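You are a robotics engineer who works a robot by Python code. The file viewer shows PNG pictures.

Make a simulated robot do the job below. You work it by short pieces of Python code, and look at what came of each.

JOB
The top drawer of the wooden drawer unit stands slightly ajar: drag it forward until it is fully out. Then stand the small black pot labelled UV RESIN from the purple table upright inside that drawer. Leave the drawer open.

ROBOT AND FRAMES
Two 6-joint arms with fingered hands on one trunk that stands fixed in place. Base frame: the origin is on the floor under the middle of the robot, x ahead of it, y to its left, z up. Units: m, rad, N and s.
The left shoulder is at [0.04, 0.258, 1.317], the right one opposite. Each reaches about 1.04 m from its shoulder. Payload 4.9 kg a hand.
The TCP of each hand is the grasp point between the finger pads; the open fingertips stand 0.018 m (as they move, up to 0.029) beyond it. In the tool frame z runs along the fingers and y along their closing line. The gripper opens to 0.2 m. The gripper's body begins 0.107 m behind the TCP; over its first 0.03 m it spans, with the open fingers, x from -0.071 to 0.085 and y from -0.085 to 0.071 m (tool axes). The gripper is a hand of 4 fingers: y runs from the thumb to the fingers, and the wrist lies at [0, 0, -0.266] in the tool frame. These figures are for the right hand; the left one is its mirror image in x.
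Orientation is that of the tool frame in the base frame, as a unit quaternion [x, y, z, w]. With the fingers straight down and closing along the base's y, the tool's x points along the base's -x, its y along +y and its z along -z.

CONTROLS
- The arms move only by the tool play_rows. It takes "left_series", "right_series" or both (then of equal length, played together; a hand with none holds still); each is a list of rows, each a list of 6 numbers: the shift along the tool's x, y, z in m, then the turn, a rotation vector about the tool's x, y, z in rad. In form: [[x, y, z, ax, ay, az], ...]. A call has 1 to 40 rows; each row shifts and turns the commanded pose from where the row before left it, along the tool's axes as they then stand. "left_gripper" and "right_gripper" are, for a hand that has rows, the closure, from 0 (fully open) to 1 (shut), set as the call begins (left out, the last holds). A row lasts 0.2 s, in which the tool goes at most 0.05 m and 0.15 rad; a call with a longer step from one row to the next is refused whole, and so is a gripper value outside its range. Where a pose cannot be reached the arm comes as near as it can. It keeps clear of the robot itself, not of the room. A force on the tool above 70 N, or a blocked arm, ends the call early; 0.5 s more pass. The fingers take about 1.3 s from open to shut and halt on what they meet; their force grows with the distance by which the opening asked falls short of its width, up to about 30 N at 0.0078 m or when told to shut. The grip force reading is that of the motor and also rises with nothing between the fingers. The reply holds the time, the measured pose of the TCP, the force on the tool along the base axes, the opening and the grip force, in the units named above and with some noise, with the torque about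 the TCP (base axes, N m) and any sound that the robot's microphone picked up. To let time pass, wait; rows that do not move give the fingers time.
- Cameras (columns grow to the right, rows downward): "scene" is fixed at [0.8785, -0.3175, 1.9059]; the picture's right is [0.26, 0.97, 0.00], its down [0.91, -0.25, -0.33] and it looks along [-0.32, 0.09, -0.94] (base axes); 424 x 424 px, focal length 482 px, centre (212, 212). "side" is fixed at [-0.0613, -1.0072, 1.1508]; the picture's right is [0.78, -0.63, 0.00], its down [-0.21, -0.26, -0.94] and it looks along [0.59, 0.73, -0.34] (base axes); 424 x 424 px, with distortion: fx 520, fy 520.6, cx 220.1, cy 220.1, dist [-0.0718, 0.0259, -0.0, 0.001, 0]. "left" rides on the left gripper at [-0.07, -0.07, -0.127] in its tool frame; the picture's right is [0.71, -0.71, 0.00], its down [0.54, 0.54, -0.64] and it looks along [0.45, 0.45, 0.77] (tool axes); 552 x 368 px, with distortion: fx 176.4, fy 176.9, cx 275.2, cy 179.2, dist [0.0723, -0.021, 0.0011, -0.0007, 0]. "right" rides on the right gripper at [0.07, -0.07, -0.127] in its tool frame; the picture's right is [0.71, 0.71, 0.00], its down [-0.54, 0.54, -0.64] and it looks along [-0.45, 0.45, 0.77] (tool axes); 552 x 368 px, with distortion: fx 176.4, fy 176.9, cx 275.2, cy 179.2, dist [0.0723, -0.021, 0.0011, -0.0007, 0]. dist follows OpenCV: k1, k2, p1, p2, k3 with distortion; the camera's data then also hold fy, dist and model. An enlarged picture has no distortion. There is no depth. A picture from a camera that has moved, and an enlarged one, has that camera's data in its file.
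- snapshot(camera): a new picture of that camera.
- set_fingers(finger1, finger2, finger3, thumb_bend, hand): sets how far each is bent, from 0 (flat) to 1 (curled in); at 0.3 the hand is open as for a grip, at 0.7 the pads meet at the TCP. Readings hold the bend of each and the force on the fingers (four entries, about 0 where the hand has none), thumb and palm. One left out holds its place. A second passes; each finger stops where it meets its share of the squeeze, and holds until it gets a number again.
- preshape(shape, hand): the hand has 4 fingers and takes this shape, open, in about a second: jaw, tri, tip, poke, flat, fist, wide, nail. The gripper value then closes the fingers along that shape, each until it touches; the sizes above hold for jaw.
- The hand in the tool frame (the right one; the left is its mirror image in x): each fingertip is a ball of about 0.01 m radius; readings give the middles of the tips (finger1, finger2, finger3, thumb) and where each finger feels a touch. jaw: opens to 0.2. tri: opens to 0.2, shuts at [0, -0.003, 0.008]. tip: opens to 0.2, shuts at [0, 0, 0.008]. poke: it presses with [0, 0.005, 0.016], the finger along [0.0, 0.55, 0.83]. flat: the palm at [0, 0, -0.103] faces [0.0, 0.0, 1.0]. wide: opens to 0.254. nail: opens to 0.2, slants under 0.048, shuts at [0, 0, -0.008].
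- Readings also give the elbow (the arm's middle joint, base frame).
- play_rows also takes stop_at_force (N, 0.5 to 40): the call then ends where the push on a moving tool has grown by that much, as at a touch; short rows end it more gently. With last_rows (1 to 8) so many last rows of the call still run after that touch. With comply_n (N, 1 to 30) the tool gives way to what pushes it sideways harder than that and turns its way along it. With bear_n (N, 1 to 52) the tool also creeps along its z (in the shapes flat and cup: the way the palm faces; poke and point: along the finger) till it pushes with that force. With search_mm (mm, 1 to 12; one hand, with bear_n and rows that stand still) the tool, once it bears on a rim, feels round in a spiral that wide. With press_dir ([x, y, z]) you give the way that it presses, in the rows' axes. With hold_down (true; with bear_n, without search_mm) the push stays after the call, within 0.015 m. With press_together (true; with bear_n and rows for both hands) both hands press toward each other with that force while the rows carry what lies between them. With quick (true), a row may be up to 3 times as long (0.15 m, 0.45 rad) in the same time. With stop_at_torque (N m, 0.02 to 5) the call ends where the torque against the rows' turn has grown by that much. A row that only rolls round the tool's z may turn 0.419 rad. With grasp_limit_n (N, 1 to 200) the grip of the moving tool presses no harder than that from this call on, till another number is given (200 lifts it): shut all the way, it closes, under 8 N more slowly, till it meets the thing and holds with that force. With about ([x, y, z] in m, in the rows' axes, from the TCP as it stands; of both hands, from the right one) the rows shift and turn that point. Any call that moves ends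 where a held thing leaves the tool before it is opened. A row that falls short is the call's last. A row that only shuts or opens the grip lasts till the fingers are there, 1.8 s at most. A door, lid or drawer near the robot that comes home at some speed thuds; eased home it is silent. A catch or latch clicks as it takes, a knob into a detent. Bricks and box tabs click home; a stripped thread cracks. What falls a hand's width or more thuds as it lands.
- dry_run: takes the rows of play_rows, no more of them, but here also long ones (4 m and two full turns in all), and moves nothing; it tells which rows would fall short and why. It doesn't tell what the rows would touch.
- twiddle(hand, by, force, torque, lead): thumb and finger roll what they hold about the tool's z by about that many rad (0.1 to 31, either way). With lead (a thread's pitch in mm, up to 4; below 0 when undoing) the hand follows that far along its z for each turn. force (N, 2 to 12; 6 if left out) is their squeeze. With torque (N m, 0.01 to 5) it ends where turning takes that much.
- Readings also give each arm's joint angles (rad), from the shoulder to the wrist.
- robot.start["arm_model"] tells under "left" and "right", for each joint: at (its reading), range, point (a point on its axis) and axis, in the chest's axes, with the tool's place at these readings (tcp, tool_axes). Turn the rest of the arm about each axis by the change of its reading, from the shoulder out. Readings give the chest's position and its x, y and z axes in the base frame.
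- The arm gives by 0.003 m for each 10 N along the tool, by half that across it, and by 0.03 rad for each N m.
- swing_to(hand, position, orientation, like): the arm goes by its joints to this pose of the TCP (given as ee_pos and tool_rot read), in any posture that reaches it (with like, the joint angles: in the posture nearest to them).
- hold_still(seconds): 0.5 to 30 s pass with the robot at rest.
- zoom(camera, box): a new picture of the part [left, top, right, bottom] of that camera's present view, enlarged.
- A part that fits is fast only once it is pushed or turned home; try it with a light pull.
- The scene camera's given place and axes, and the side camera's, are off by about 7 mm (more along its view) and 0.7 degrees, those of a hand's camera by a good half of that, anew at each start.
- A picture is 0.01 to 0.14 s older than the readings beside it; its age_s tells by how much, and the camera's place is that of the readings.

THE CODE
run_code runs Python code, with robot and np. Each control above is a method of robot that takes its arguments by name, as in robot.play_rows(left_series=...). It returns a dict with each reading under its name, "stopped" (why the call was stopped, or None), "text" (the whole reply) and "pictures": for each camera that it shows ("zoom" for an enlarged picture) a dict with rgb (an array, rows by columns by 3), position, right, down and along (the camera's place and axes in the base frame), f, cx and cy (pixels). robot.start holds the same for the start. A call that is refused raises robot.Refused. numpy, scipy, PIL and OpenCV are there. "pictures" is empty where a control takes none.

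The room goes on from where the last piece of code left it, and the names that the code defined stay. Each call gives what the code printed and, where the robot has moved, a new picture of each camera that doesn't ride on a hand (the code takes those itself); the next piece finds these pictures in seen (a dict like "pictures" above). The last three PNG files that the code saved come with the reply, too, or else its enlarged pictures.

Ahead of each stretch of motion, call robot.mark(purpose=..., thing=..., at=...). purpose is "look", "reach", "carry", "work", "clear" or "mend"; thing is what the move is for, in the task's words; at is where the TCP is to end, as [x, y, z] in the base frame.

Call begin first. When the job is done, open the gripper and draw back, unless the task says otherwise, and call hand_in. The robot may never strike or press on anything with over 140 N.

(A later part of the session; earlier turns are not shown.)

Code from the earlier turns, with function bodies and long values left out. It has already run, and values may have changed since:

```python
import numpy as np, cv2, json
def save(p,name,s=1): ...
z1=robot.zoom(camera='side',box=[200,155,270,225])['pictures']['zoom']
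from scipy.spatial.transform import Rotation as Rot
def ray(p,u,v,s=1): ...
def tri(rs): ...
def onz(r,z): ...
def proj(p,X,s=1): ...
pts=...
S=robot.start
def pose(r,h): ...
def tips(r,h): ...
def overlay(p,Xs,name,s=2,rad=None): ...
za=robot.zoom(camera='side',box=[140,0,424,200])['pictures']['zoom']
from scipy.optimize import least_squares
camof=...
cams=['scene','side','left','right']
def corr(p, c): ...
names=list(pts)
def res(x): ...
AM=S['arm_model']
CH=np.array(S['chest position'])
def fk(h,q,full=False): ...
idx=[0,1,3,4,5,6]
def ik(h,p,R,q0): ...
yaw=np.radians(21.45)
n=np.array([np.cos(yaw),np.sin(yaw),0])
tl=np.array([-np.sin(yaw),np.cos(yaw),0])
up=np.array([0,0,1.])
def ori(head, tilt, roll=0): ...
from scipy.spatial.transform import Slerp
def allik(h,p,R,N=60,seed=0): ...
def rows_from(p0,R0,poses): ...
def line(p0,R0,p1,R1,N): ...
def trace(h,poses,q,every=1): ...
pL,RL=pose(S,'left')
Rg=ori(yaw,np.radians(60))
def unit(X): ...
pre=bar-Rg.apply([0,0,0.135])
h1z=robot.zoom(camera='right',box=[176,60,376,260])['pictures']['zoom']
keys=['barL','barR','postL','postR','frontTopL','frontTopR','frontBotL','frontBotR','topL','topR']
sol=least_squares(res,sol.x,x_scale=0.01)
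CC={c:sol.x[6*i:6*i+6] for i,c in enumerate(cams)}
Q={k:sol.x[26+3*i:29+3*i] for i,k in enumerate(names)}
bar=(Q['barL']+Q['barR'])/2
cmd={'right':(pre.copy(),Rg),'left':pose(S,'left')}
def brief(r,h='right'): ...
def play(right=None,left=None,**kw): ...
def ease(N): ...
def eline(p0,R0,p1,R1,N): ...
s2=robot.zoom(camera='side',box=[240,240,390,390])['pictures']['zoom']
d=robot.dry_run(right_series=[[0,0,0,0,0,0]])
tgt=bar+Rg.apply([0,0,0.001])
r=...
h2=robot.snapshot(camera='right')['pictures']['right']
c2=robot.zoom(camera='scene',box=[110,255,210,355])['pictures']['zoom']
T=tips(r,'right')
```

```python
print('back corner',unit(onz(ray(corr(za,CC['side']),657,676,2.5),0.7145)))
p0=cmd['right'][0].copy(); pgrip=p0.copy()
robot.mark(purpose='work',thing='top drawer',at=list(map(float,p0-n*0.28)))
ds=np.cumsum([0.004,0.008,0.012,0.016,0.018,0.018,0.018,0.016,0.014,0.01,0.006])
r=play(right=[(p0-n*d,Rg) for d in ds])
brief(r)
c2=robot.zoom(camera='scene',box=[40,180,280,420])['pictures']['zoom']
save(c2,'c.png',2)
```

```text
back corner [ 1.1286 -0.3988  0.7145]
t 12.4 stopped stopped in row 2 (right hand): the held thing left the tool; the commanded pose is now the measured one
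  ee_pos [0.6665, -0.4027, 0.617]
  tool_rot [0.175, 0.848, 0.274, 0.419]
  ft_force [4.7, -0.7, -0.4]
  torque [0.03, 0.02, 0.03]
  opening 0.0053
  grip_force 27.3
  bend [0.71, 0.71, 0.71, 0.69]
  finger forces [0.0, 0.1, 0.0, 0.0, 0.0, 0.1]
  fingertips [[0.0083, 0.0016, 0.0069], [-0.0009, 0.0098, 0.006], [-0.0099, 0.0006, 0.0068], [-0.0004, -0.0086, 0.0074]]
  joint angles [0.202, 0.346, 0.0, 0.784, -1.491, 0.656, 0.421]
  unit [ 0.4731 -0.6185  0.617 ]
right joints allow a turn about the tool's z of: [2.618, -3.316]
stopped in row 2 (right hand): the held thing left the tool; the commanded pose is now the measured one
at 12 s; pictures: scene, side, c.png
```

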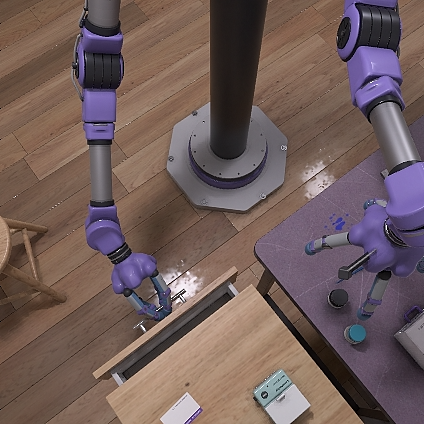

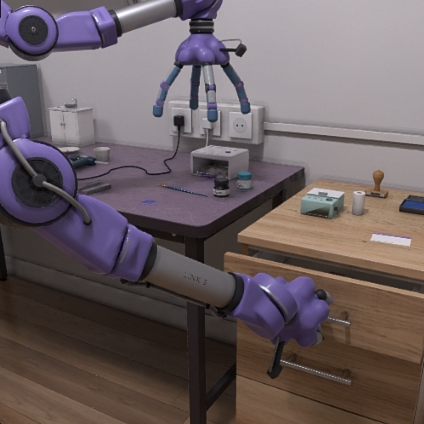

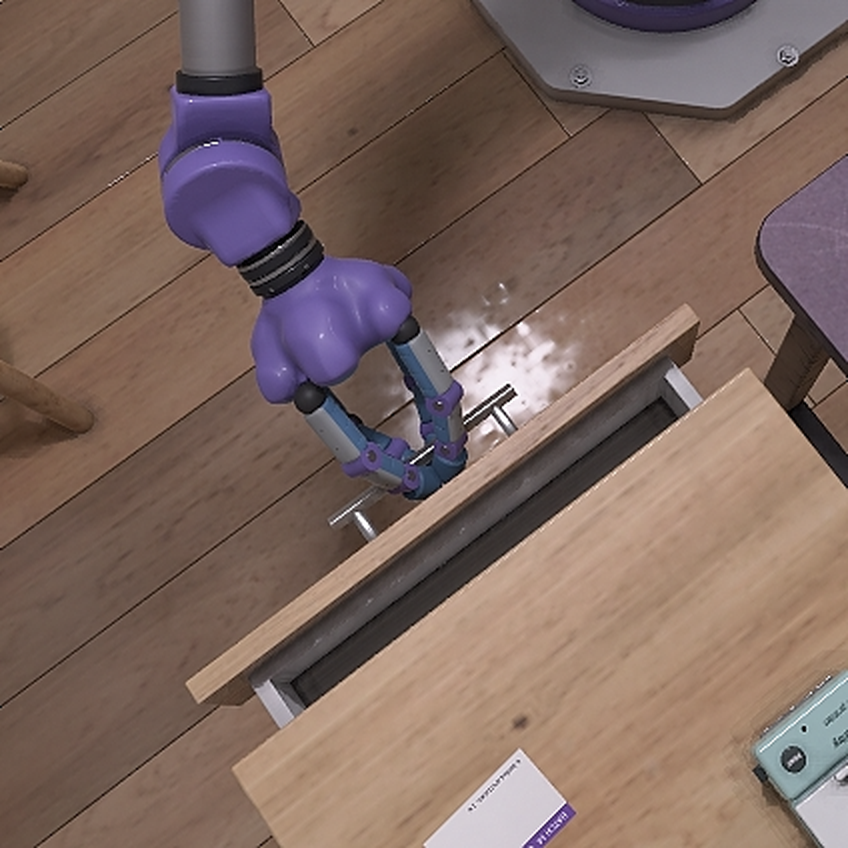

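```python
p0=cmd['right'][0].copy()
# keep to the runner's line through the grip point
p0=pgrip+n*((p0-pgrip)@n)
r=play(right=[(p0-n*d,Rg) for d in ds])
brief(r)
c2=robot.zoom(camera='scene',box=[40,180,280,420])['pictures']['zoom']
save(c2,'c.png',2)
```

```text
t 15.1 stopped None
  ee_pos [0.5367, -0.4553, 0.6178]
  tool_rot [0.175, 0.848, 0.274, 0.418]
  ft_force [4.7, -1.5, -0.5]
  torque [0.09, -0.01, -0.02]
  opening 0.0058
  grip_force 29.6
  bend [0.71, 0.71, 0.71, 0.69]
  finger forces [0.0, 0.1, 0.0, 0.0, 0.0, 0.0]
  fingertips [[0.0083, 0.0016, 0.0069], [0.0, 0.0083, 0.0049], [-0.0081, -0.0008, 0.0048], [-0.0005, -0.0093, 0.0064]]
  joint angles [-0.168, 0.503, 0.0, 1.1, -1.222, 0.632, 0.368]
  unit [ 0.333  -0.62    0.6178]
right joints allow a turn about the tool's z of: [2.618, -3.316]
at 15 s; pictures: scene, side, c.png
```

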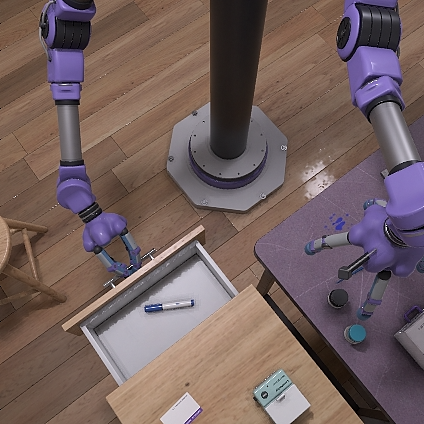

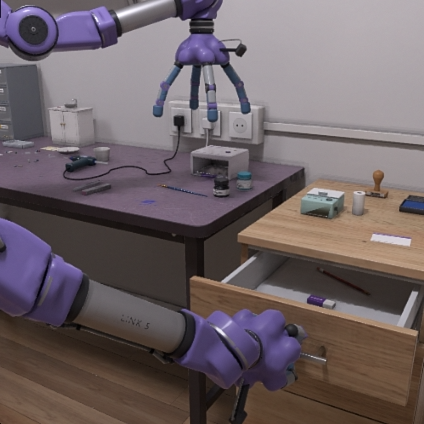

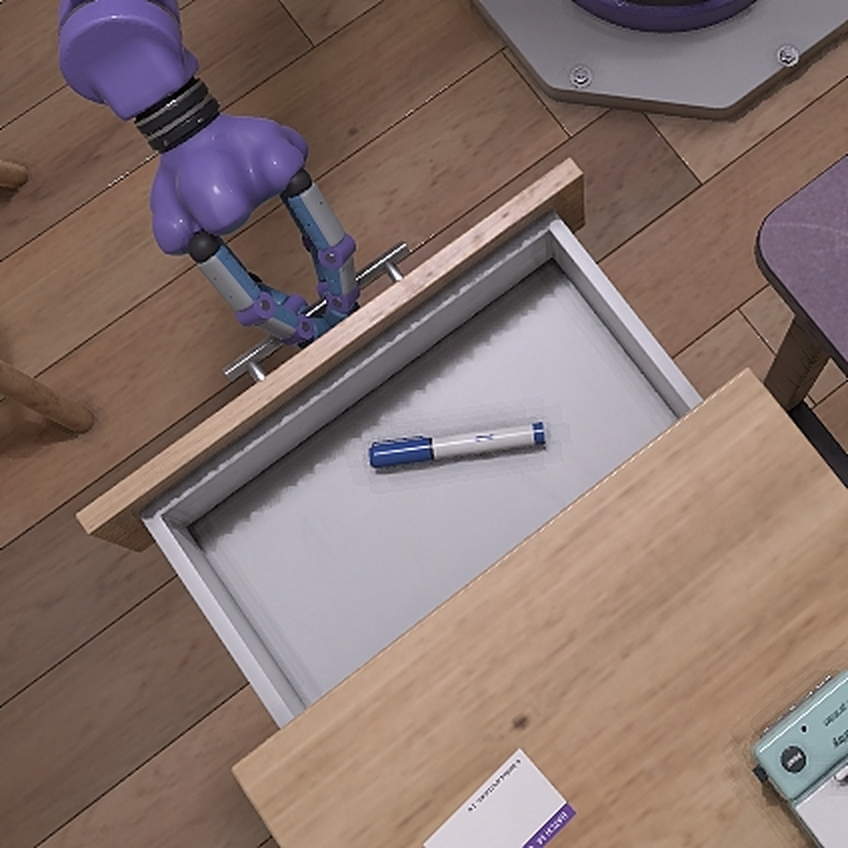

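```python
p0=cmd['right'][0].copy()
ps=[(p0-n*d-tl*d*0.005,Rg) for d in np.arange(1,41)*0.007]
print(robot.dry_run(right_series=rows_from(*cmd['right'],ps))['text'])
r=play(right=ps,stop_at_force=12)
brief(r)
c2=robot.zoom(camera='scene',box=[0,150,280,424])['pictures']['zoom']
save(c2,'c.png',2)
```

```text
every row is in reach
right fingertips at the last pose, as now bent (base frame): [[0.274, -0.55, 0.612], [0.278, -0.549, 0.622], [0.282, -0.562, 0.622], [0.277, -0.563, 0.611]]
t 26.4 stopped stopped in row 39 (right hand): the force on the tool changed by as much as was asked; the commanded pose now lies on the row's line, as far along as the tool got
  ee_pos [0.2984, -0.5475, 0.6179]
  tool_rot [0.175, 0.848, 0.275, 0.418]
  ft_force [5.2, 0.3, -0.4]
  torque [0.05, -0.03, 0.02]
  opening 0.006
  grip_force 29.5
  bend [0.71, 0.71, 0.71, 0.69]
  finger forces [0.0, 0.1, 0.1, 0.0, 0.1, 0.0]
  fingertips [[0.0083, 0.0016, 0.0069], [0.0, 0.0083, 0.0049], [-0.0081, -0.0008, 0.0048], [-0.0005, -0.0093, 0.0064]]
  joint angles [-0.665, 0.73, 0.0, 1.164, -0.478, 0.841, -0.271]
  unit [ 0.0775 -0.6187  0.6179]
right joints allow a turn about the tool's z of: [3.142, -2.618]
stopped in row 39 (right hand): the force on the tool changed by as much as was asked; the commanded pose now lies on the row's line, as far along as the tool got
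at 26 s; pictures: scene, side, c.png
```

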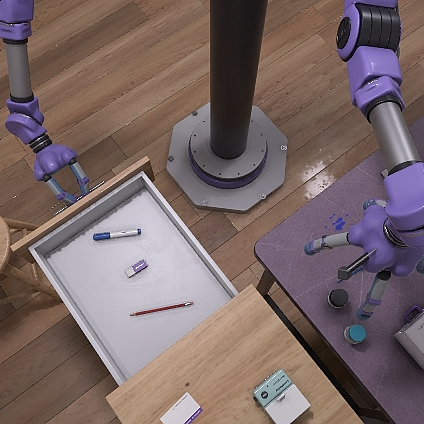

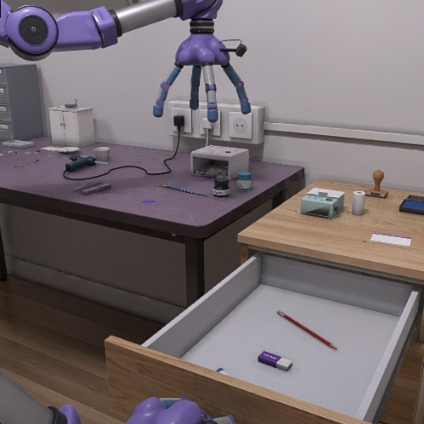

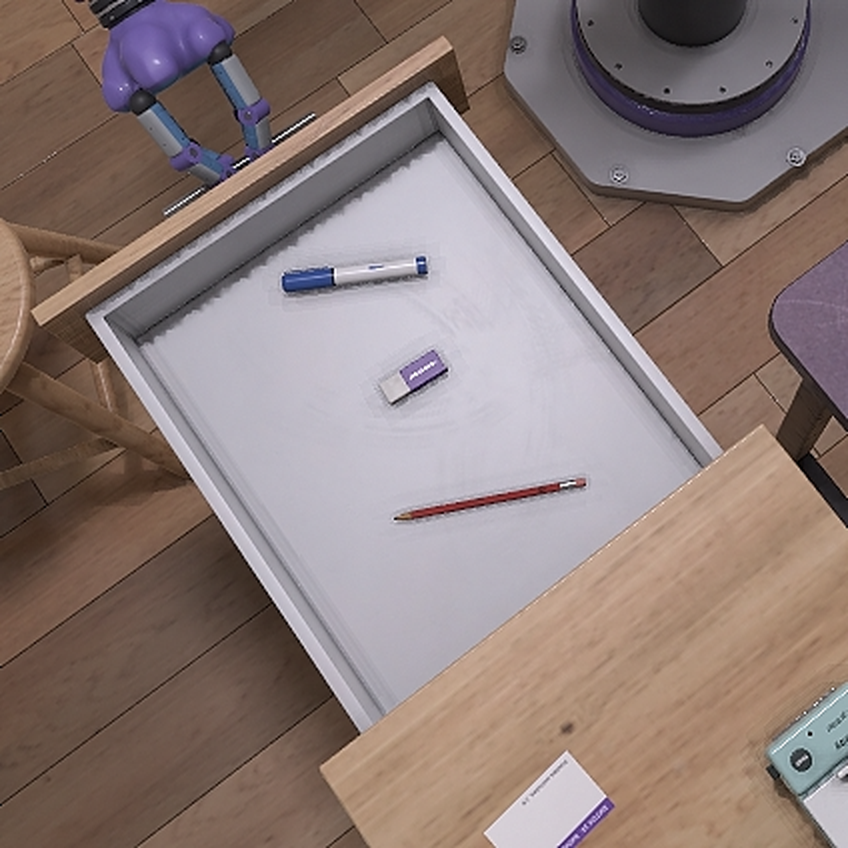

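```python
r_end=r
c3=robot.zoom(camera='scene',box=[0,200,110,310])['pictures']['zoom']
h3=robot.snapshot(camera='right')['pictures']['right']
s3=robot.zoom(camera='side',box=[100,210,424,424])['pictures']['zoom']
save(c3,'a.png',2); save(h3,'b.png',2); save(s3,'c.png',2.5)
print(s3['rgb'].shape)
```

```text
(424, 424, 3)
at 26 s; pictures: a.png, b.png, c.png
```

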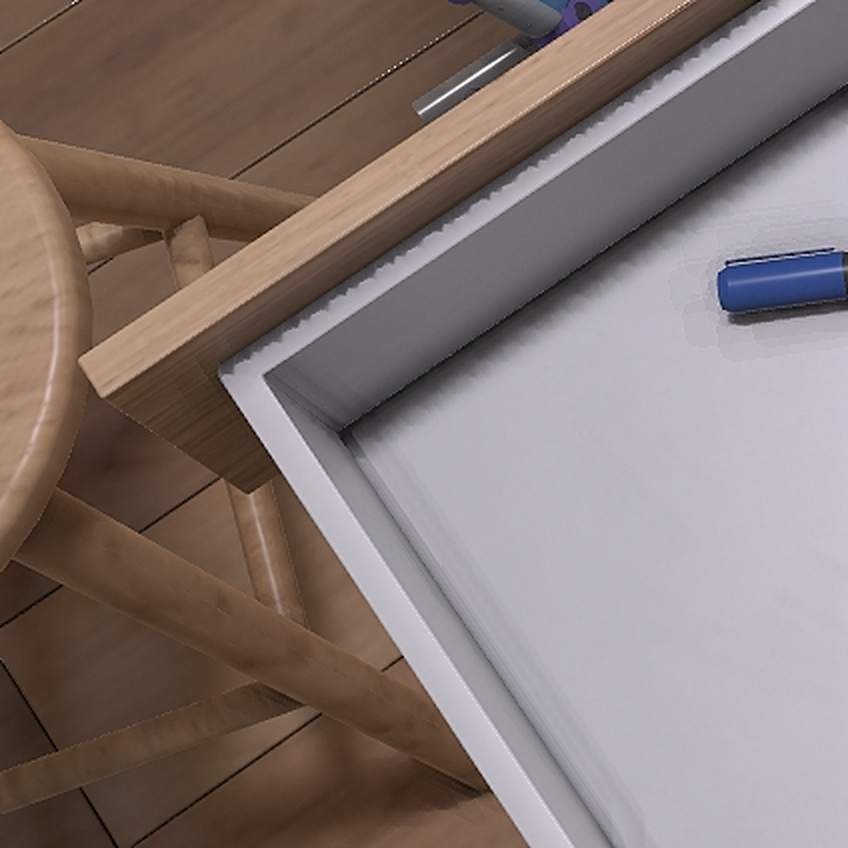

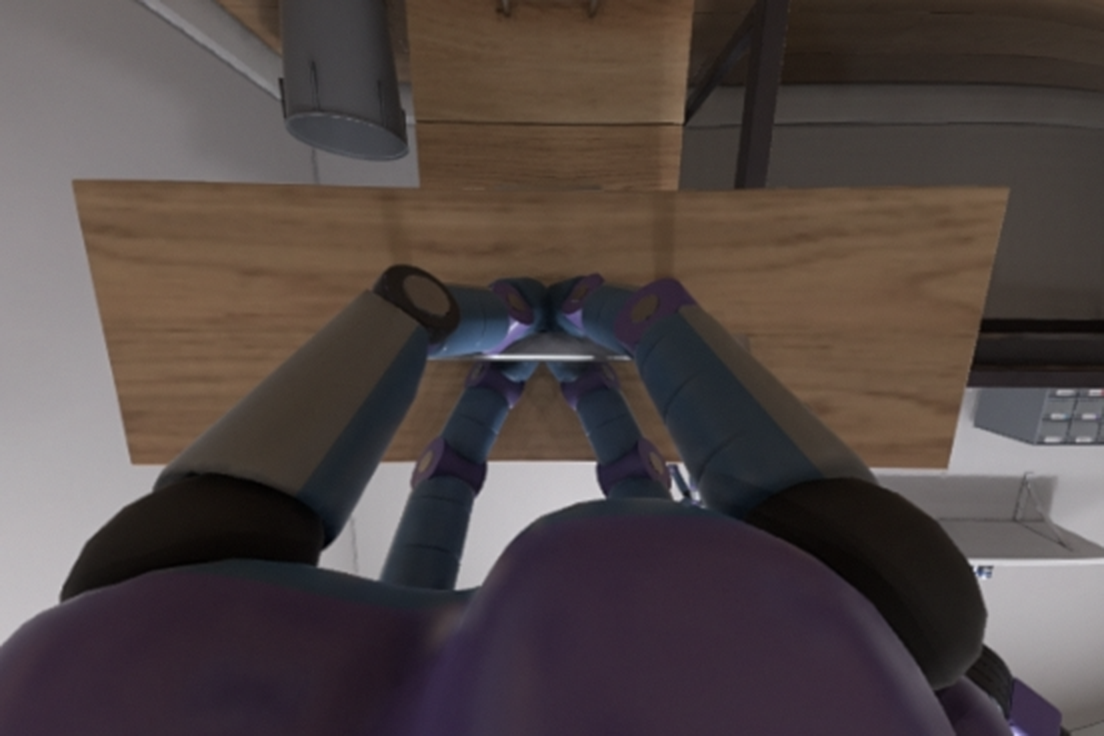

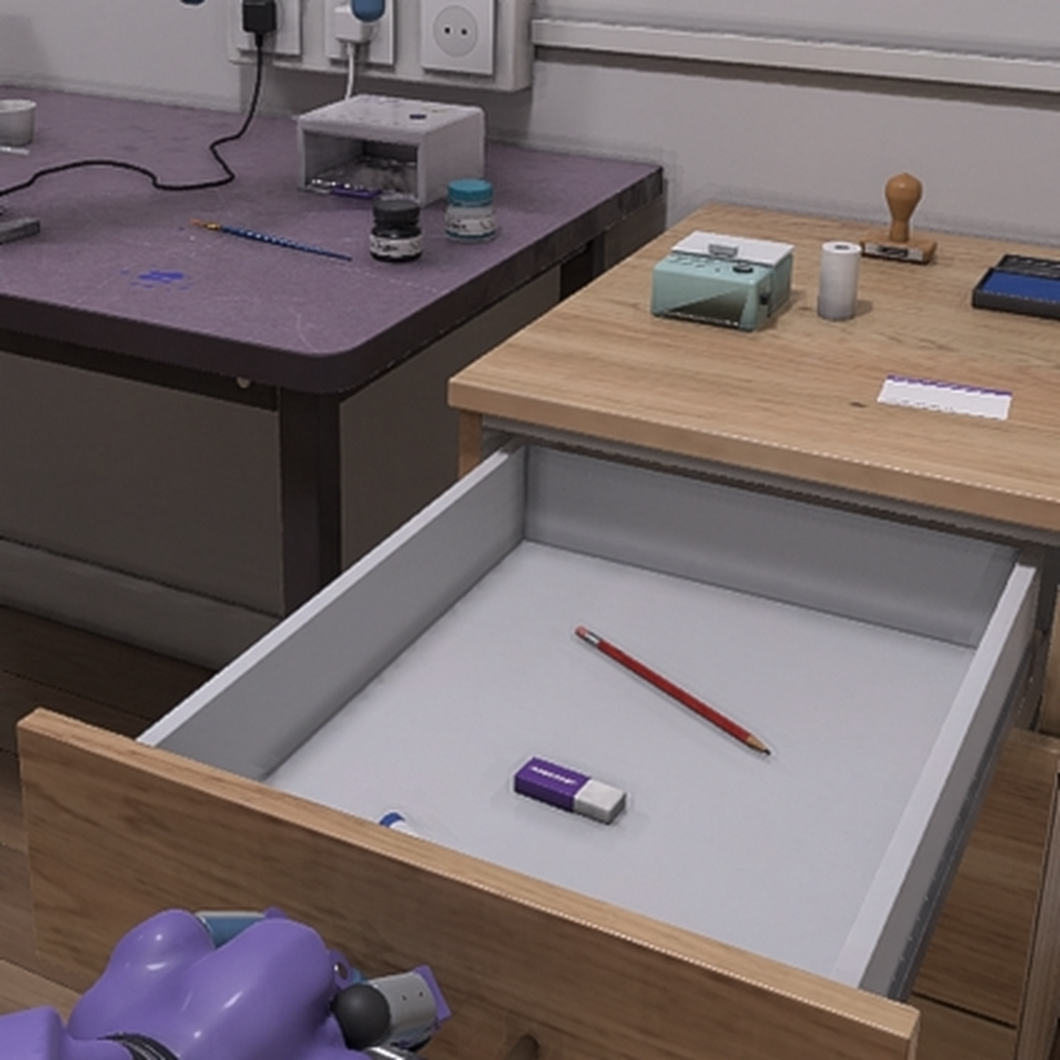

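```python
C2=corr(c2,CC['scene']); S3=corr(s3,CC['side'])
for nm,a,b in[('penciltip',(394,519),(771,753)),('pencilend',(585,482),(578,631)),('panelL',(442,37),(18,722)),('panelR',(32,312),(906,1022))]:
    X,e=tri([ray(C2,*a,2),ray(S3,*b,2.5)]); print(nm,unit(X),e)
zf=0.565
for nm,a in[('markerA',(283,282)),('markerB',(427,265)),('erA',(385,394)),('erB',(443,360)),('floorFL',(441,136)),('floorFR',(140,342)),('floorL',(704,468))]:
    print(nm,unit(onz(ray(C2,*a,2),zf+ (0.008 if 'floor' not in nm else 0))))
for z in (0.56,0.565,0.57,0.575):
    print(z,'back left floor',unit(onz(ray(S3,524,540,2.5),z)),'FL',unit(onz(ray(C2,441,136,2),z)),'FR',unit(onz(ray(corr(c3,CC['scene']),343,430,2),z)))
for z in (0.65,0.66,0.67):
    print(z,'wall top',unit(onz(ray(S3,524,445,2.5),z)),unit(onz(ray(C2,427,95,2),z)),unit(onz(ray(corr(c3,CC['scene']),264,375,2),z)))
# pot size
Z1=corr(z1,CC['side']); pot=Q['potTop'].copy(); dd=(pot-Z1['position'])@Z1['along']; k=dd/Z1['f']/2
print('body dia',(358-163)*k,'cap dia',(347-173)*k)
for z in (0.7917,0.78,0.775,0.77,0.765,0.75,0.745,0.744):
    X=np.array([pot[0],pot[1],z]); f=Z1['position']-X; f[2]=0; f/=np.linalg.norm(f)
    print(z,proj(Z1,X,2).round(0),proj(Z1,X+f*0.0175,2).round(0),proj(Z1,X+f*0.0198,2).round(0))
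```

```text
penciltip [ 0.4235 -0.6935  0.5836] [0.0, 0.0]
pencilend [ 0.5014 -0.5363  0.5833] [0.0005, 0.0005]
panelL [ 0.1055 -0.4025  0.6916] [0.0007, 0.0007]
panelR [ 0.1082 -0.8365  0.6947] [0.0011, 0.0011]
markerA [ 0.1699 -0.6524  0.573 ]
markerB [ 0.24   -0.5328  0.573 ]
erA [ 0.3204 -0.6358  0.573 ]
erB [ 0.3266 -0.5741  0.573 ]
floorFL [ 0.1342 -0.4441  0.565 ]
floorFR [ 0.1342 -0.7933  0.565 ]
floorL [ 0.5554 -0.4405  0.565 ]
0.56 back left floor [ 0.6501 -0.4266  0.56  ] FL [ 0.1321 -0.4435  0.56  ] FR [ 0.1264 -0.7961  0.56  ]
0.565 back left floor [ 0.6409 -0.4307  0.565 ] FL [ 0.1342 -0.4441  0.565 ] FR [ 0.1286 -0.7955  0.565 ]
0.57 back left floor [ 0.6318 -0.4349  0.57  ] FL [ 0.1363 -0.4448  0.57  ] FR [ 0.1307 -0.7948  0.57  ]
0.575 back left floor [ 0.6226 -0.439   0.575 ] FL [ 0.1384 -0.4455  0.575 ] FR [ 0.1328 -0.7942  0.575 ]
0.65 wall top [ 0.6298 -0.4337  0.65  ] [ 0.1272 -0.4418  0.65  ] [ 0.1304 -0.7964  0.65  ]
0.66 wall top [ 0.6086 -0.4433  0.66  ] [ 0.1318 -0.4433  0.66  ] [ 0.1349 -0.7951  0.66  ]
0.67 wall top [ 0.5875 -0.453   0.67  ] [ 0.1363 -0.4447  0.67  ] [ 0.1394 -0.7937  0.67  ]
body dia 0.042485199952176506 cap dia 0.0379098707265575
0.7917 [261. 292.] [261. 314.] [261. 316.]
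0.78 [261. 344.] [261. 366.] [261. 369.]
0.775 [261. 366.] [261. 388.] [261. 391.]
0.77 [261. 388.] [261. 411.] [261. 414.]
0.765 [261. 410.] [261. 433.] [261. 436.]
0.75 [261. 476.] [261. 499.] [261. 502.]
0.745 [261. 498.] [261. 521.] [261. 524.]
0.744 [261. 502.] [261. 525.] [261. 529.]
at 26 s; pictures: none, as the robot has not moved
```

```python
def base(u): u=np.array(u,float); return n*u[0]+tl*u[1]+up*u[2]
H3=corr(h3,CC['right'])
rs=[ray(H3,*a,2) for a in [(73,181),(1008,188),(132,463),(948,467)]]
def on_n(r,v): o,d=r; return o+d*(v-o@n)/(d@n)
for v in (0.104,0.107,0.110):
    U=[unit(on_n(x,v)) for x in rs]; print(v,'width',round(U[1][1]-U[0][1],4),round(U[3][1]-U[2][1],4),'z',[round(u[2],4) for u in U])
print('cmd',unit(cmd['right'][0]))
ztab=0.7465; zfl=0.579
head=np.radians(28); tilt=np.radians(18); Rp=ori(head,tilt)
gp=np.array([pot[0],pot[1],ztab+0.028])-Rp.apply([0,0,0.008])
prep=gp-Rp.apply([0,0,0.04])+up*0.05
qg,e=ik('right',gp,Rp,[0.81,-0.35,0,0.66,0.18,-1.36,-0.51]); print('grasp',gp,qg,e)
qp,e=ik('right',prep,Rp,qg); print('pre',prep,qp,e)
hp=np.array([[0.045,0,0.02],[0,0.045,0.02],[-0.045,0,0.02],[0,-0.045,0.02],[0.095,0,-0.045],[0,0.095,-0.045],[-0.095,0,-0.045],[0,-0.095,-0.045],[0.085,-0.085,-0.127]])
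qn=np.array(r_end['right_joint angles'])
for st,tt in [((0.02,-0.619,0.66),60),((0.03,-0.61,0.78),50)]:
    Rs=ori(yaw,np.radians(tt)); qs,e=ik('right',base(st),Rs,qn); print('start',st,qs.round(2),round(e,4))
    for s in np.linspace(0,1,11):
        a,B,J=fk('right',qs+(qp-qs)*s,True); T=unit(a+B.apply(hp))
        print('  ',round(s,1),unit(a).round(3),'z',B.apply([0,0,1]).round(2),'far',T[np.argmax(T[:,0])].round(3),'low',T[np.argmin(T[:,2])].round(3),'elb',J[3].round(2))
lt=pL+tl*0.28
trace('left',line(pL,RL,lt,RL,6),S['left_joint angles']);
```

```text
0.104 width 0.4201 0.4196 z [np.float64(0.5495), np.float64(0.5496), np.float64(0.6848), np.float64(0.6838)]
0.107 width 0.4271 0.4266 z [np.float64(0.5487), np.float64(0.5488), np.float64(0.6862), np.float64(0.6853)]
0.11 width 0.4341 0.4336 z [np.float64(0.5479), np.float64(0.548), np.float64(0.6877), np.float64(0.6867)]
cmd [ 0.0775 -0.6187  0.6179]
grasp [0.7757 0.0167 0.7821] [ 0.8581 -0.3318  0.      0.5691  0.2382 -1.3588 -0.6293] 1.6910902021796721e-13
pre [0.7648 0.0109 0.8702] [ 0.7703 -0.3706  0.      0.9311  0.3404 -1.7146 -0.5288] 1.4896220943491675e-10
start (0.02, -0.619, 0.66) [-0.9   0.87  0.    1.29 -0.17  0.88 -0.45] 0.0
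   0.0 [ 0.02  -0.619  0.66 ] z [ 0.81  0.32 -0.5 ] far [ 0.053 -0.651  0.678] low [-0.15  -0.619  0.619] elb [-0.13 -0.54  1.14]
   0.1 [ 0.065 -0.653  0.62 ] z [ 0.84  0.13 -0.53] far [ 0.104 -0.625  0.632] low [ 0.069 -0.626  0.579] elb [-0.12 -0.51  1.09]
   0.2 [ 0.117 -0.672  0.584] z [ 0.82 -0.03 -0.56] far [ 0.16  -0.65   0.593] low [ 0.123 -0.648  0.541] elb [-0.1  -0.48  1.04]
   0.3 [ 0.18  -0.674  0.554] z [ 0.78 -0.14 -0.61] far [ 0.226 -0.657  0.56 ] low [ 0.185 -0.65   0.511] elb [-0.06 -0.44  1.  ]
   0.4 [ 0.255 -0.656  0.535] z [ 0.71 -0.2  -0.68] far [ 0.304 -0.591  0.601] low [ 0.26  -0.631  0.493] elb [-0.01 -0.39  0.97]
   0.5 [ 0.342 -0.62   0.532] z [ 0.63 -0.19 -0.75] far [ 0.398 -0.562  0.6  ] low [ 0.344 -0.591  0.492] elb [ 0.05 -0.35  0.95]
   0.6 [ 0.436 -0.566  0.552] z [ 0.56 -0.13 -0.82] far [ 0.496 -0.513  0.621] low [ 0.435 -0.534  0.515] elb [ 0.11 -0.3   0.95]
   0.7 [ 0.529 -0.499  0.598] z [ 0.48 -0.05 -0.87] far [ 0.59  -0.448  0.667] low [ 0.523 -0.464  0.564] elb [ 0.17 -0.26  0.97]
   0.8 [ 0.611 -0.424  0.67 ] z [ 0.41  0.05 -0.91] far [ 0.67  -0.37   0.738] low [ 0.599 -0.388  0.639] elb [ 0.23 -0.21  1.  ]
   0.9 [ 0.676 -0.346  0.763] z [ 0.34  0.12 -0.93] far [ 0.728 -0.284  0.83 ] low [ 0.65  -0.375  0.732] elb [ 0.27 -0.17  1.04]
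   1.0 [ 0.716 -0.27   0.87 ] z [ 0.27  0.15 -0.95] far [ 0.773 -0.331  0.934] low [ 0.695 -0.304  0.841] elb [ 0.31 -0.12  1.09]
start (0.03, -0.61, 0.78) [-1.15  1.2   0.    1.51  0.3   0.8  -0.6 ] 0.0771
   0.0 [ 0.048 -0.627  0.719] z [ 0.76  0.36 -0.54] far [ 0.084 -0.658  0.734] low [ 0.049 -0.657  0.681] elb [-0.07 -0.61  1.23]
   0.1 [ 0.065 -0.68   0.686] z [ 0.8   0.16 -0.58] far [ 0.103 -0.65   0.697] low [ 0.066 -0.652  0.645] elb [-0.09 -0.58  1.18]
   0.2 [ 0.089 -0.714  0.649] z [ 0.79 -0.01 -0.61] far [ 0.131 -0.69   0.655] low [ 0.09  -0.69   0.606] elb [-0.1  -0.55  1.13]
   0.3 [ 0.126 -0.726  0.61 ] z [ 0.75 -0.14 -0.65] far [ 0.172 -0.707  0.613] low [ 0.128 -0.702  0.567] elb [-0.08 -0.51  1.07]
   0.4 [ 0.184 -0.712  0.574] z [ 0.68 -0.21 -0.71] far [ 0.236 -0.646  0.637] low [ 0.186 -0.687  0.532] elb [-0.05 -0.46  1.01]
   0.5 [ 0.265 -0.675  0.551] z [ 0.6  -0.2  -0.77] far [ 0.324 -0.616  0.616] low [ 0.266 -0.647  0.511] elb [ 0.01 -0.41  0.98]
   0.6 [ 0.366 -0.616  0.552] z [ 0.53 -0.14 -0.84] far [ 0.428 -0.564  0.619] low [ 0.364 -0.584  0.515] elb [ 0.07 -0.35  0.96]
   0.7 [ 0.475 -0.54   0.586] z [ 0.46 -0.04 -0.89] far [ 0.538 -0.491  0.654] low [ 0.469 -0.505  0.552] elb [ 0.14 -0.3   0.96]
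   0.8 [ 0.578 -0.453  0.653] z [ 0.39  0.05 -0.92] far [ 0.638 -0.401  0.722] low [ 0.549 -0.478  0.622] elb [ 0.21 -0.24  0.98]
   0.9 [ 0.662 -0.361  0.751] z [ 0.32  0.13 -0.94] far [ 0.715 -0.301  0.819] low [ 0.636 -0.39   0.72 ] elb [ 0.27 -0.18  1.03]
   1.0 [ 0.716 -0.27   0.87 ] z [ 0.27  0.15 -0.95] far [ 0.773 -0.331  0.934] low [ 0.695 -0.304  0.841] elb [ 0.31 -0.12  1.09]
0 [0.719 0.085 0.981] [ 0.92 -0.29  0.    1.03  0.85 -2.56  2.32] err 0.0 dq 0.2 elb [0.34 0.15 1.13]
1 [0.702 0.128 0.981] [ 0.84 -0.24  0.    1.18  1.01 -2.74  2.41] err 0.0 dq 0.18 elb [0.33 0.17 1.1 ]
2 [0.685 0.171 0.981] [ 0.78 -0.17  0.    1.29  1.16 -2.86  2.48] err 0.0072 dq 0.15 elb [0.32 0.19 1.08]
3 [0.668 0.215 0.981] [ 0.72 -0.09  0.    1.38  1.21 -2.86  2.45] err 0.0221 dq 0.09 elb [0.31 0.22 1.06]
4 [0.651 0.258 0.981] [ 0.67  0.    0.    1.46  1.3  -2.86  2.43] err 0.0335 dq 0.1 elb [0.3  0.26 1.04]
5 [0.634 0.302 0.981] [ 0.61  0.12  0.    1.54  1.43 -2.86  2.43] err 0.0406 dq 0.13 elb [0.28 0.3  1.03]
at 26 s; pictures: none, as the robot has not moved
```

```python
print('shelf',[unit(on_n(ray(H3,*a,2),v)).round(2) for a,v in [((945,520),1.14),((945,562),0.95),((1025,472),1.14)]])
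from scipy.interpolate import BSpline
def fkfast(h,Qs):
    m=AM[h]; N=len(Qs); R=np.tile(np.eye(3),(N,1,1)); t=np.zeros((N,3)); J=[]
    for i in range(7):
        a=np.array(m['axis'][i]); p=np.array(m['point'][i]); J.append(R@p+t+CH)
        if np.linalg.norm(a)<0.5: continue
        Ri=Rot.from_rotvec(np.outer(Qs[:,i]-m['at'][i],a/np.linalg.norm(a))).as_matrix()
        t=t+np.einsum('nij,nj->ni',R,p-Ri@p); R=R@Ri
    return R@np.array(m['tcp'])+t+CH, R@np.array(m['tool_axes']).T, np.stack(J,1)
sph=[]
for dx,dy in((1,0),(0,1),(-1,0),(0,-1)):
    sph+=[(0.042*dx,0.042*dy,0.008,0.014),(0.064*dx,0.064*dy,-0.012,0.015),(0.08*dx,0.08*dy,-0.045,0.016),(0.06*dx,0.06*dy,-0.115,0.028)]
sph+=[(0.074,-0.074,-0.135,0.025),(0,0,-0.15,0.06),(0,0,-0.266,0.065)]
sph=np.array(sph)
boxes={'drawer':((0.107,-0.84,0.54),(0.6,-0.40,0.692)),'handle':((0.063,-0.705,0.612),(0.11,-0.533,0.626)),'cab':((0.57,-0.84,0),(1.13,-0.40,0.715)),'things':((0.74,-0.84,0.7),(1.1,-0.44,0.80)),
'table':((0.49,-0.36,0.66),(1.14,1,0.7465)),'pots':((0.708,-0.315,0.74),(0.838,-0.245,0.792)),'stool':((-0.3,-1.2,0),(0.1,-0.8,0.6))}
def sdbox(U,lo,hi):
    c=(np.array(lo)+hi)/2; hw=(np.array(hi)-lo)/2; d=np.abs(U-c)-hw
    return np.linalg.norm(np.maximum(d,0),axis=-1)+np.minimum(d.max(-1),0)
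def clear(Qs,bx=boxes):
    p,R,J=fkfast('right',Qs)
    X=p[:,None]+np.einsum('nij,kj->nki',R,sph[:,:3]); rad=list(sph[:,3])
    fa=np.stack([J[:,3]*(1-s)+J[:,5]*s for s in (0,0.33,0.66)],1); X=np.concatenate([X,fa],1); rad+=[0.07,0.06,0.055]
    U=unit(X)
    return np.stack([sdbox(U,*b)-rad for b in bx.values()],-1),p,R
ret=base((0.072,-0.6187,0.6185))-Rg.apply([0,0,0.03])
qs,e=ik('right',ret,Rg,qn); print(qs,e)
prep=gp-Rp.apply([0,0,0.035])+up*0.03
qp,e=ik('right',prep,Rp,qg); print(qp,e)
K=8; kn=np.concatenate([[0]*3,np.linspace(0,1,K-2),[1]*3]); ss=np.linspace(0,1,61)
Bm=BSpline.design_matrix(ss,kn,3).toarray()
rg=np.array(AM['right']['range'])
def ctrl(x):
    C=np.zeros((K,7)); C[0]=qs; C[-1]=qp; C[1:-1][:,idx]=x.reshape(-1,6); return C
c0=clear(np.array([qs,qp]))[0].min(1)
def cost(x):
    Qs=Bm@ctrl(x); D,p,R=clear(Qs)
    want=np.minimum(0.06,np.minimum(c0[0][None]+0.25*ss[:,None],c0[1][None]+0.25*(1-ss[:,None])))
    r=[(np.maximum(want[:,None,:]-D,0)*40).ravel()]
    r.append((np.diff(Qs,axis=0)*[2,2,0,2,1.2,1,1.2]).ravel()); r.append(np.diff(Qs,2,axis=0).ravel()*12)
    r.append(np.diff(p,axis=0).ravel()*12); r.append(np.diff(p,2,axis=0).ravel()*60); r.append(np.diff(R,axis=0).ravel()*2)
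    r.append(np.maximum(rg[0,0]+0.1-Qs[:,0],0)*20); r.append(np.maximum(rg[1,0]+0.025-Qs[:,1],0)*20); r.append(np.maximum(0.5-Qs[:,3],0)*20)
    return np.concatenate(r)
x0=np.array([qs+(qp-qs)*s+np.array([0,0.2,0,0.7,0,0,0])*np.sin(np.pi*s) for s in np.linspace(0,1,K)[1:-1]])[:,idx].ravel()
so=least_squares(cost,x0,max_nfev=200); print(so.cost)
Qs=Bm@ctrl(so.x); D,p,R=clear(Qs)
for i in range(0,61,3): print(i,Qs[i].round(2),unit(p[i]).round(3),'z',unit(R[i][:,2]).round(2),'clr',D[i].min().round(3),list(boxes)[D[i].min(0).argmin()])
RLt=Rot.from_rotvec(np.array([0,-1,0])*np.radians(15))*RL; lt=np.array([0.70,0.32,1.0])
trace('left',line(pL,RL,lt,RLt,6),S['left_joint angles']);
```

```text
shelf [array([1.14, 0.8 , 1.39]), array([0.95, 0.6 , 1.4 ]), array([1.14, 1.04, 1.2 ])]
[-0.7665  0.7829  0.      1.2058 -0.3519  0.8654 -0.3498] 3.921110680549768e-15
[ 0.7713 -0.3611  0.      0.8692  0.3127 -1.6341 -0.5577] 1.2344727099018181e-08
2.2746539949398525
0 [-0.77  0.78  0.    1.21 -0.35  0.87 -0.35] [ 0.046 -0.619  0.633] z [ 0.87 -0.   -0.5 ] clr 0.012 handle
3 [-0.86  0.87  0.    1.24 -0.21  1.   -0.48] [ 0.032 -0.627  0.678] z [ 0.91  0.02 -0.42] clr 0.027 handle
6 [-0.95  0.95  0.    1.28 -0.08  1.12 -0.59] [ 0.03  -0.635  0.721] z [ 0.94  0.04 -0.35] clr 0.059 handle
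9 [-1.01  1.03  0.    1.33  0.04  1.19 -0.69] [ 0.042 -0.641  0.758] z [ 0.96  0.05 -0.28] clr 0.059 drawer
12 [-1.05  1.11  0.    1.4   0.16  1.21 -0.77] [ 0.071 -0.643  0.788] z [ 0.97  0.05 -0.23] clr 0.06 drawer
15 [-1.05  1.17  0.    1.49  0.28  1.15 -0.83] [ 0.115 -0.64   0.811] z [ 0.98  0.06 -0.19] clr 0.061 drawer
18 [-1.02  1.21  0.    1.58  0.39  1.03 -0.87] [ 0.166 -0.631  0.827] z [ 0.98  0.05 -0.19] clr 0.068 drawer
21 [-0.95  1.22  0.    1.68  0.5   0.85 -0.89] [ 0.217 -0.617  0.839] z [ 0.98  0.03 -0.2 ] clr 0.06 drawer
24 [-0.86  1.18  0.    1.77  0.6   0.63 -0.91] [ 0.261 -0.602  0.846] z [ 0.97  0.   -0.24] clr 0.061 drawer
27 [-0.75  1.08  0.    1.84  0.68  0.36 -0.92] [ 0.3   -0.587  0.848] z [ 0.96 -0.04 -0.28] clr 0.071 drawer
30 [-0.63  0.93  0.    1.9   0.74  0.08 -0.93] [ 0.338 -0.57   0.849] z [ 0.94 -0.08 -0.34] clr 0.08 drawer
33 [-0.49  0.76  0.    1.94  0.78 -0.22 -0.93] [ 0.378 -0.55   0.849] z [ 0.91 -0.1  -0.39] clr 0.089 drawer
36 [-0.35  0.57  0.    1.94  0.8  -0.51 -0.93] [ 0.42  -0.528  0.849] z [ 0.89 -0.1  -0.45] clr 0.101 drawer
39 [-0.21  0.4   0.    1.92  0.79 -0.79 -0.92] [ 0.462 -0.505  0.849] z [ 0.85 -0.08 -0.52] clr 0.106 drawer
42 [-0.07  0.23  0.    1.86  0.76 -1.03 -0.89] [ 0.505 -0.48   0.848] z [ 0.8  -0.06 -0.6 ] clr 0.09 table
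45 [ 0.07  0.09  0.    1.78  0.71 -1.25 -0.86] [ 0.548 -0.451  0.846] z [ 0.74 -0.02 -0.68] clr 0.071 table
48 [ 0.21 -0.04  0.    1.66  0.65 -1.42 -0.82] [ 0.589 -0.418  0.845] z [ 0.66  0.02 -0.75] clr 0.063 table
51 [ 0.35 -0.15  0.    1.51  0.57 -1.55 -0.76] [ 0.628 -0.384  0.844] z [ 0.57  0.05 -0.82] clr 0.061 table
54 [ 0.49 -0.23  0.    1.32  0.49 -1.63 -0.7 ] [ 0.663 -0.348  0.845] z [ 0.48  0.06 -0.88] clr 0.049 pots
57 [ 0.63 -0.3   0.    1.11  0.4  -1.66 -0.63] [ 0.693 -0.31   0.846] z [ 0.39  0.05 -0.92] clr 0.041 pots
60 [ 0.77 -0.36  0.    0.87  0.31 -1.63 -0.56] [ 0.717 -0.269  0.845] z [ 0.31  0.04 -0.95] clr 0.025 pots
0 [0.73  0.088 0.984] [ 0.92 -0.29  0.    1.04  0.78 -2.49  2.26] err 0.0 dq 0.21 elb [0.34 0.15 1.13]
1 [0.724 0.134 0.987] [ 0.84 -0.23  0.    1.19  0.85 -2.56  2.25] err 0.0 dq 0.16 elb [0.33 0.17 1.1 ]
2 [0.718 0.181 0.99 ] [ 0.79 -0.15  0.    1.31  0.93 -2.59  2.23] err 0.0 dq 0.12 elb [0.32 0.2  1.08]
3 [0.712 0.227 0.994] [ 0.74 -0.07  0.    1.41  1.01 -2.61  2.21] err 0.0 dq 0.1 elb [0.32 0.23 1.06]
4 [0.706 0.274 0.997] [ 0.7   0.04  0.    1.49  1.09 -2.59  2.18] err 0.0 dq 0.1 elb [0.31 0.27 1.05]
5 [0.7  0.32 1.  ] [ 0.66  0.15  0.    1.55  1.16 -2.54  2.14] err 0.0 dq 0.11 elb [0.29 0.31 1.05]
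at 26 s; pictures: none, as the robot has not moved
```

```python
rel=base((0.072,-0.6187,0.6185))
robot.mark(purpose='clear',thing='handle of the top drawer',at=list(map(float,ret)))
r=play(right=eline(*cmd['right'],rel,Rg,6),right_gripper=0.69)
brief(r)
h4=robot.snapshot(camera='right')['pictures']['right']; save(h4,'a.png',2)
def cost2(x):
    Qs=Bm@ctrl(x); p,R,J=fkfast('right',Qs)
    return np.concatenate([cost(x),np.diff(R,axis=0).ravel()*6])
so2=least_squares(cost2,so.x,max_nfev=200); print(so2.cost)
Qs2=Bm@ctrl(so2.x); D,p,R=clear(Qs2)
for i in range(0,61,3): print(i,Qs2[i].round(2),unit(p[i]).round(3),'z',unit(R[i][:,2]).round(2),'clr',D[i].min().round(3),list(boxes)[D[i].min(0).argmin()])
```

```text
t 28.9 stopped None
  ee_pos [0.2917, -0.5512, 0.6202]
  tool_rot [0.178, 0.847, 0.272, 0.42]
  ft_force [-0.1, -0.3, 0.7]
  torque [0.01, 0.01, 0.0]
  opening 0.0623
  grip_force 0.1
  bend [0.58, 0.58, 0.58, 0.58]
  finger forces [0.0, 0.1, 0.0, 0.0, 0.0, 0.0]
  fingertips [[0.0408, 0.0008, 0.0086], [0.0, 0.041, 0.0076], [-0.0413, -0.0003, 0.0085], [-0.0002, -0.0408, 0.0075]]
  joint angles [-0.689, 0.738, 0.0, 1.175, -0.438, 0.84, -0.293]
  unit [ 0.0699 -0.6197  0.6202]
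right joints allow a turn about the tool's z of: [3.316, -2.618]
3.2158350193619767
0 [-0.77  0.78  0.    1.21 -0.35  0.87 -0.35] [ 0.046 -0.619  0.633] z [ 0.87 -0.   -0.5 ] clr 0.012 handle
3 [-0.86  0.94  0.    1.22 -0.18  0.95 -0.4 ] [ 0.035 -0.665  0.684] z [ 0.88  0.01 -0.48] clr 0.031 handle
6 [-0.94  1.1   0.    1.23 -0.02  1.03 -0.44] [ 0.036 -0.707  0.731] z [ 0.89  0.02 -0.46] clr 0.063 drawer
9 [-1.01  1.23  0.    1.24  0.14  1.07 -0.48] [ 0.055 -0.738  0.768] z [ 0.9   0.02 -0.44] clr 0.059 drawer
12 [-1.05  1.34  0.    1.29  0.28  1.04 -0.51] [ 0.091 -0.753  0.792] z [ 0.9   0.02 -0.43] clr 0.059 drawer
15 [-1.04  1.4   0.    1.37  0.42  0.93 -0.54] [ 0.137 -0.748  0.802] z [ 0.9   0.   -0.43] clr 0.059 drawer
18 [-1.    1.41  0.    1.48  0.55  0.75 -0.57] [ 0.184 -0.729  0.804] z [ 0.89 -0.02 -0.45] clr 0.06 drawer
21 [-0.92  1.38  0.    1.61  0.66  0.52 -0.6 ] [ 0.225 -0.701  0.803] z [ 0.87 -0.05 -0.48] clr 0.06 drawer
24 [-0.81  1.31  0.    1.72  0.75  0.25 -0.63] [ 0.261 -0.67   0.802] z [ 0.85 -0.07 -0.53] clr 0.06 drawer
27 [-0.69  1.18  0.    1.81  0.83 -0.04 -0.67] [ 0.292 -0.641  0.803] z [ 0.81 -0.09 -0.57] clr 0.063 drawer
30 [-0.55  1.02  0.    1.87  0.89 -0.33 -0.7 ] [ 0.323 -0.612  0.806] z [ 0.78 -0.1  -0.62] clr 0.067 drawer
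33 [-0.41  0.84  0.    1.91  0.93 -0.62 -0.74] [ 0.358 -0.584  0.81 ] z [ 0.75 -0.09 -0.65] clr 0.073 drawer
36 [-0.27  0.65  0.    1.91  0.93 -0.89 -0.76] [ 0.398 -0.556  0.816] z [ 0.72 -0.08 -0.69] clr 0.081 drawer
39 [-0.13  0.46  0.    1.88  0.9  -1.14 -0.77] [ 0.44  -0.53   0.822] z [ 0.69 -0.06 -0.72] clr 0.087 drawer
42 [ 0.01  0.28  0.    1.82  0.84 -1.35 -0.76] [ 0.483 -0.503  0.826] z [ 0.65 -0.04 -0.76] clr 0.093 drawer
45 [ 0.14  0.12  0.    1.74  0.76 -1.51 -0.75] [ 0.528 -0.471  0.831] z [ 0.59 -0.02 -0.81] clr 0.08 table
48 [ 0.27 -0.02  0.    1.62  0.67 -1.63 -0.72] [ 0.572 -0.436  0.836] z [ 0.53  0.   -0.85] clr 0.066 table
51 [ 0.39 -0.14  0.    1.48  0.57 -1.69 -0.69] [ 0.614 -0.398  0.841] z [ 0.47  0.02 -0.88] clr 0.06 table
54 [ 0.51 -0.23  0.    1.3   0.47 -1.71 -0.66] [ 0.654 -0.358  0.844] z [ 0.42  0.03 -0.91] clr 0.05 pots
57 [ 0.64 -0.3   0.    1.1   0.39 -1.69 -0.61] [ 0.689 -0.315  0.846] z [ 0.36  0.03 -0.93] clr 0.043 pots
60 [ 0.77 -0.36  0.    0.87  0.31 -1.63 -0.56] [ 0.717 -0.269  0.845] z [ 0.31  0.04 -0.95] clr 0.025 pots
at 29 s; pictures: scene, side, a.png
```

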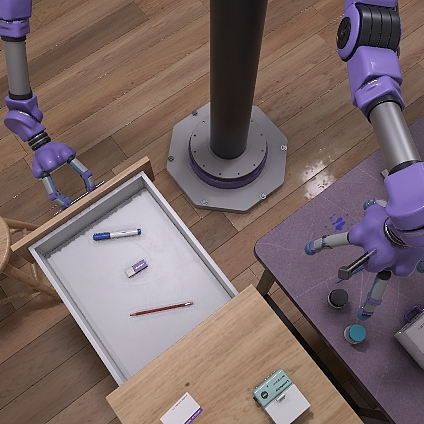

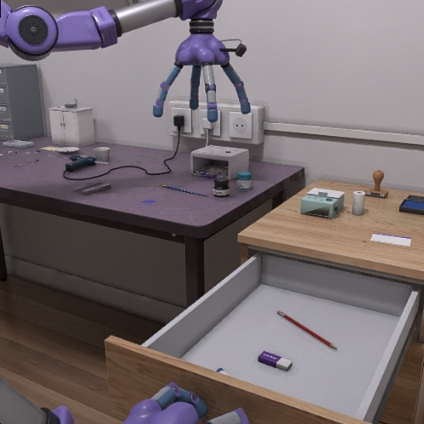

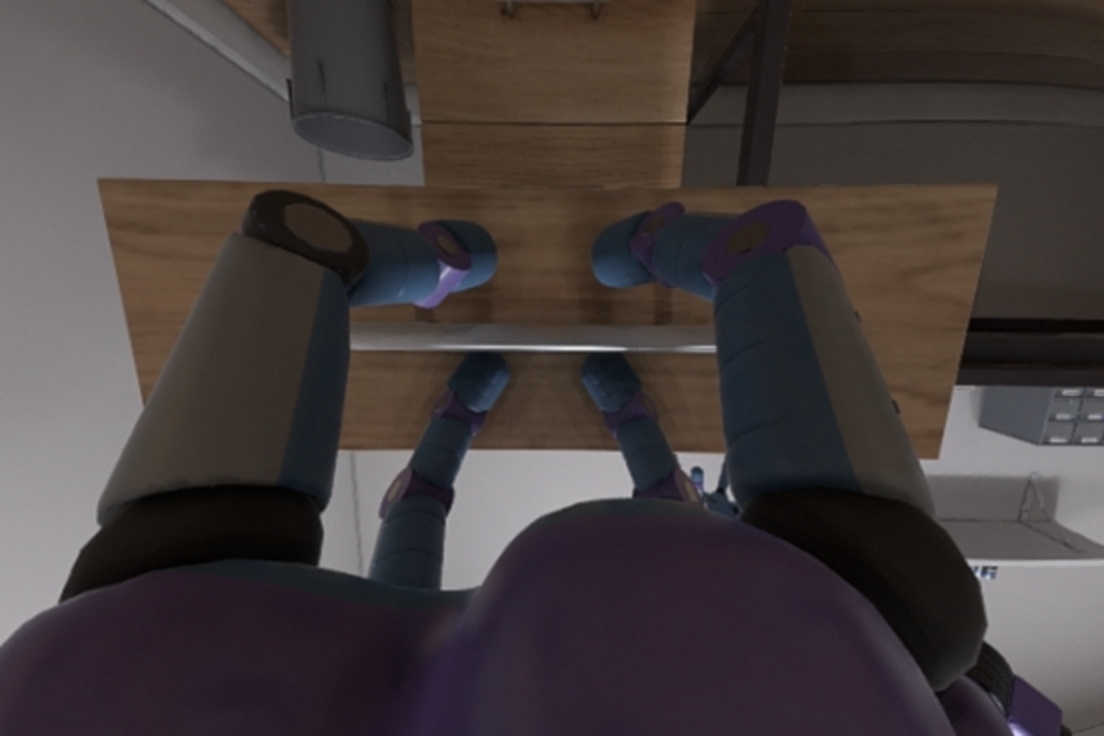

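```python
Cc=ctrl(0.6*so.x+0.4*so2.x); spl=BSpline(kn,Cc,3)
sf=np.linspace(0,1,601); Qf=spl(sf); D,pf,Rf=clear(Qf); print('min clr mid',D[100:500].min())
dj=np.abs(np.diff(Qf,axis=0)).max(1); dp=np.linalg.norm(np.diff(pf,axis=0),axis=1); Rr=Rot.from_matrix(Rf); dr=(Rr[:-1].inv()*Rr[1:]).magnitude()
w=np.concatenate([[0],np.cumsum(np.maximum.reduce([dp/0.042,dr/0.12,dj/0.16]))]); print('len',w[-1],dp.sum())
wc=w[np.argmax(Qf[:,5]<0)]
best=None
for N in (31,32,33,34):
  for v0 in (0.35,0.4,0.45,0.5):
    v=np.minimum.reduce([np.ones(N),v0+0.17*np.arange(N),0.15+0.19*np.arange(N)[::-1]]); W=np.cumsum(v)/v.sum()*w[-1]
    fr=np.interp(wc,W,np.arange(N))%0.5
    sc_=abs(fr-0.25)+0.01*N
    if w[-1]/v.sum()<1.08 and (best is None or sc_<best[0]): best=(sc_,N,v0,fr,W)
print(best[:4]); W=best[4]
Qw=spl(np.interp(W,w,sf)); path=[fk('right',q_) for q_ in Qw]; path[-1]=(prep,Rp)
pathR=[(rel+(ret-rel)*s,Rg) for s in (0.17,0.53,1.0)]+path
NL=18; pathL=eline(pL,RL,lt,RLt,NL); pathL+= [pathL[-1]]*(len(pathR)-NL)
rr=rows_from(*cmd['right'],pathR); ll=rows_from(*cmd['left'],pathL)
print(len(rr),np.linalg.norm(np.array(rr)[:,:3],axis=1).max(),np.linalg.norm(np.array(rr)[:,3:],axis=1).max())
print(Qw[:,5].round(2))
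print(robot.dry_run(right_series=rr,left_series=ll)['text'])
for a in (2.0,-2.0):
    print(a,robot.dry_run(right_series=rr+[[0,0,0,0,0,a/2]]*2)['text'])
```

```text
min clr mid 0.055643055461184476
len 27.78187229924937 0.9749551046718306
(np.float64(0.3214176645823463), 31, 0.45, np.float64(0.2614176645823463))
34 0.042474110794574006 0.07832744645054414
[ 0.91  0.96  1.04  1.11  1.15  1.12  1.04  0.92  0.76  0.6   0.44  0.28
  0.12 -0.05 -0.21 -0.37 -0.53 -0.69 -0.85 -1.02 -1.18 -1.34 -1.46 -1.56
 -1.63 -1.66 -1.67 -1.66 -1.65 -1.64 -1.63]
right hand would fall short: row 17, 18, 19, 20, 21, 30, 31, 32, 33, 34 (row 17: the arm can't take that pose from this posture; short by 0.007 m and 0.017 rad; no clear posture reaches the last pose from here; it does with the tool turned by [0.489, -0.157, 0.122] rad about the base axes)
left fingertips at the last pose, as now bent (base frame): [[0.799, 0.272, 1.017], [0.748, 0.419, 1.004], [0.607, 0.366, 0.966], [0.657, 0.22, 0.979]]
right fingertips at the last pose, as now bent (base frame): [[0.731, 0.023, 0.829], [0.78, 0.049, 0.847], [0.807, -0.003, 0.847], [0.758, -0.028, 0.829]]
2.0 right hand would fall short: row 17, 18, 19, 20, 21, 22, 29, 30, 31, 32, 33, 34, 35, 36 (row 17: the arm can't take that pose from this posture; short by 0.007 m and 0.017 rad; no clear posture reaches the last pose from here)
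right fingertips at the last pose, as now bent (base frame): [[0.795, 0.04, 0.85], [0.799, -0.018, 0.843], [0.743, -0.02, 0.826], [0.739, 0.038, 0.834]]
-2.0 right hand would fall short: row 17, 18, 19, 20, 21, 22, 29, 30, 31, 32, 33, 34, 35, 36 (row 17: the arm can't take that pose from this posture; short by 0.007 m and 0.017 rad; no clear posture reaches the last pose from here)
right fingertips at the last pose, as now bent (base frame): [[0.775, -0.03, 0.834], [0.73, 0.006, 0.826], [0.763, 0.05, 0.843], [0.808, 0.014, 0.85]]
at 29 s; pictures: scene, side
```

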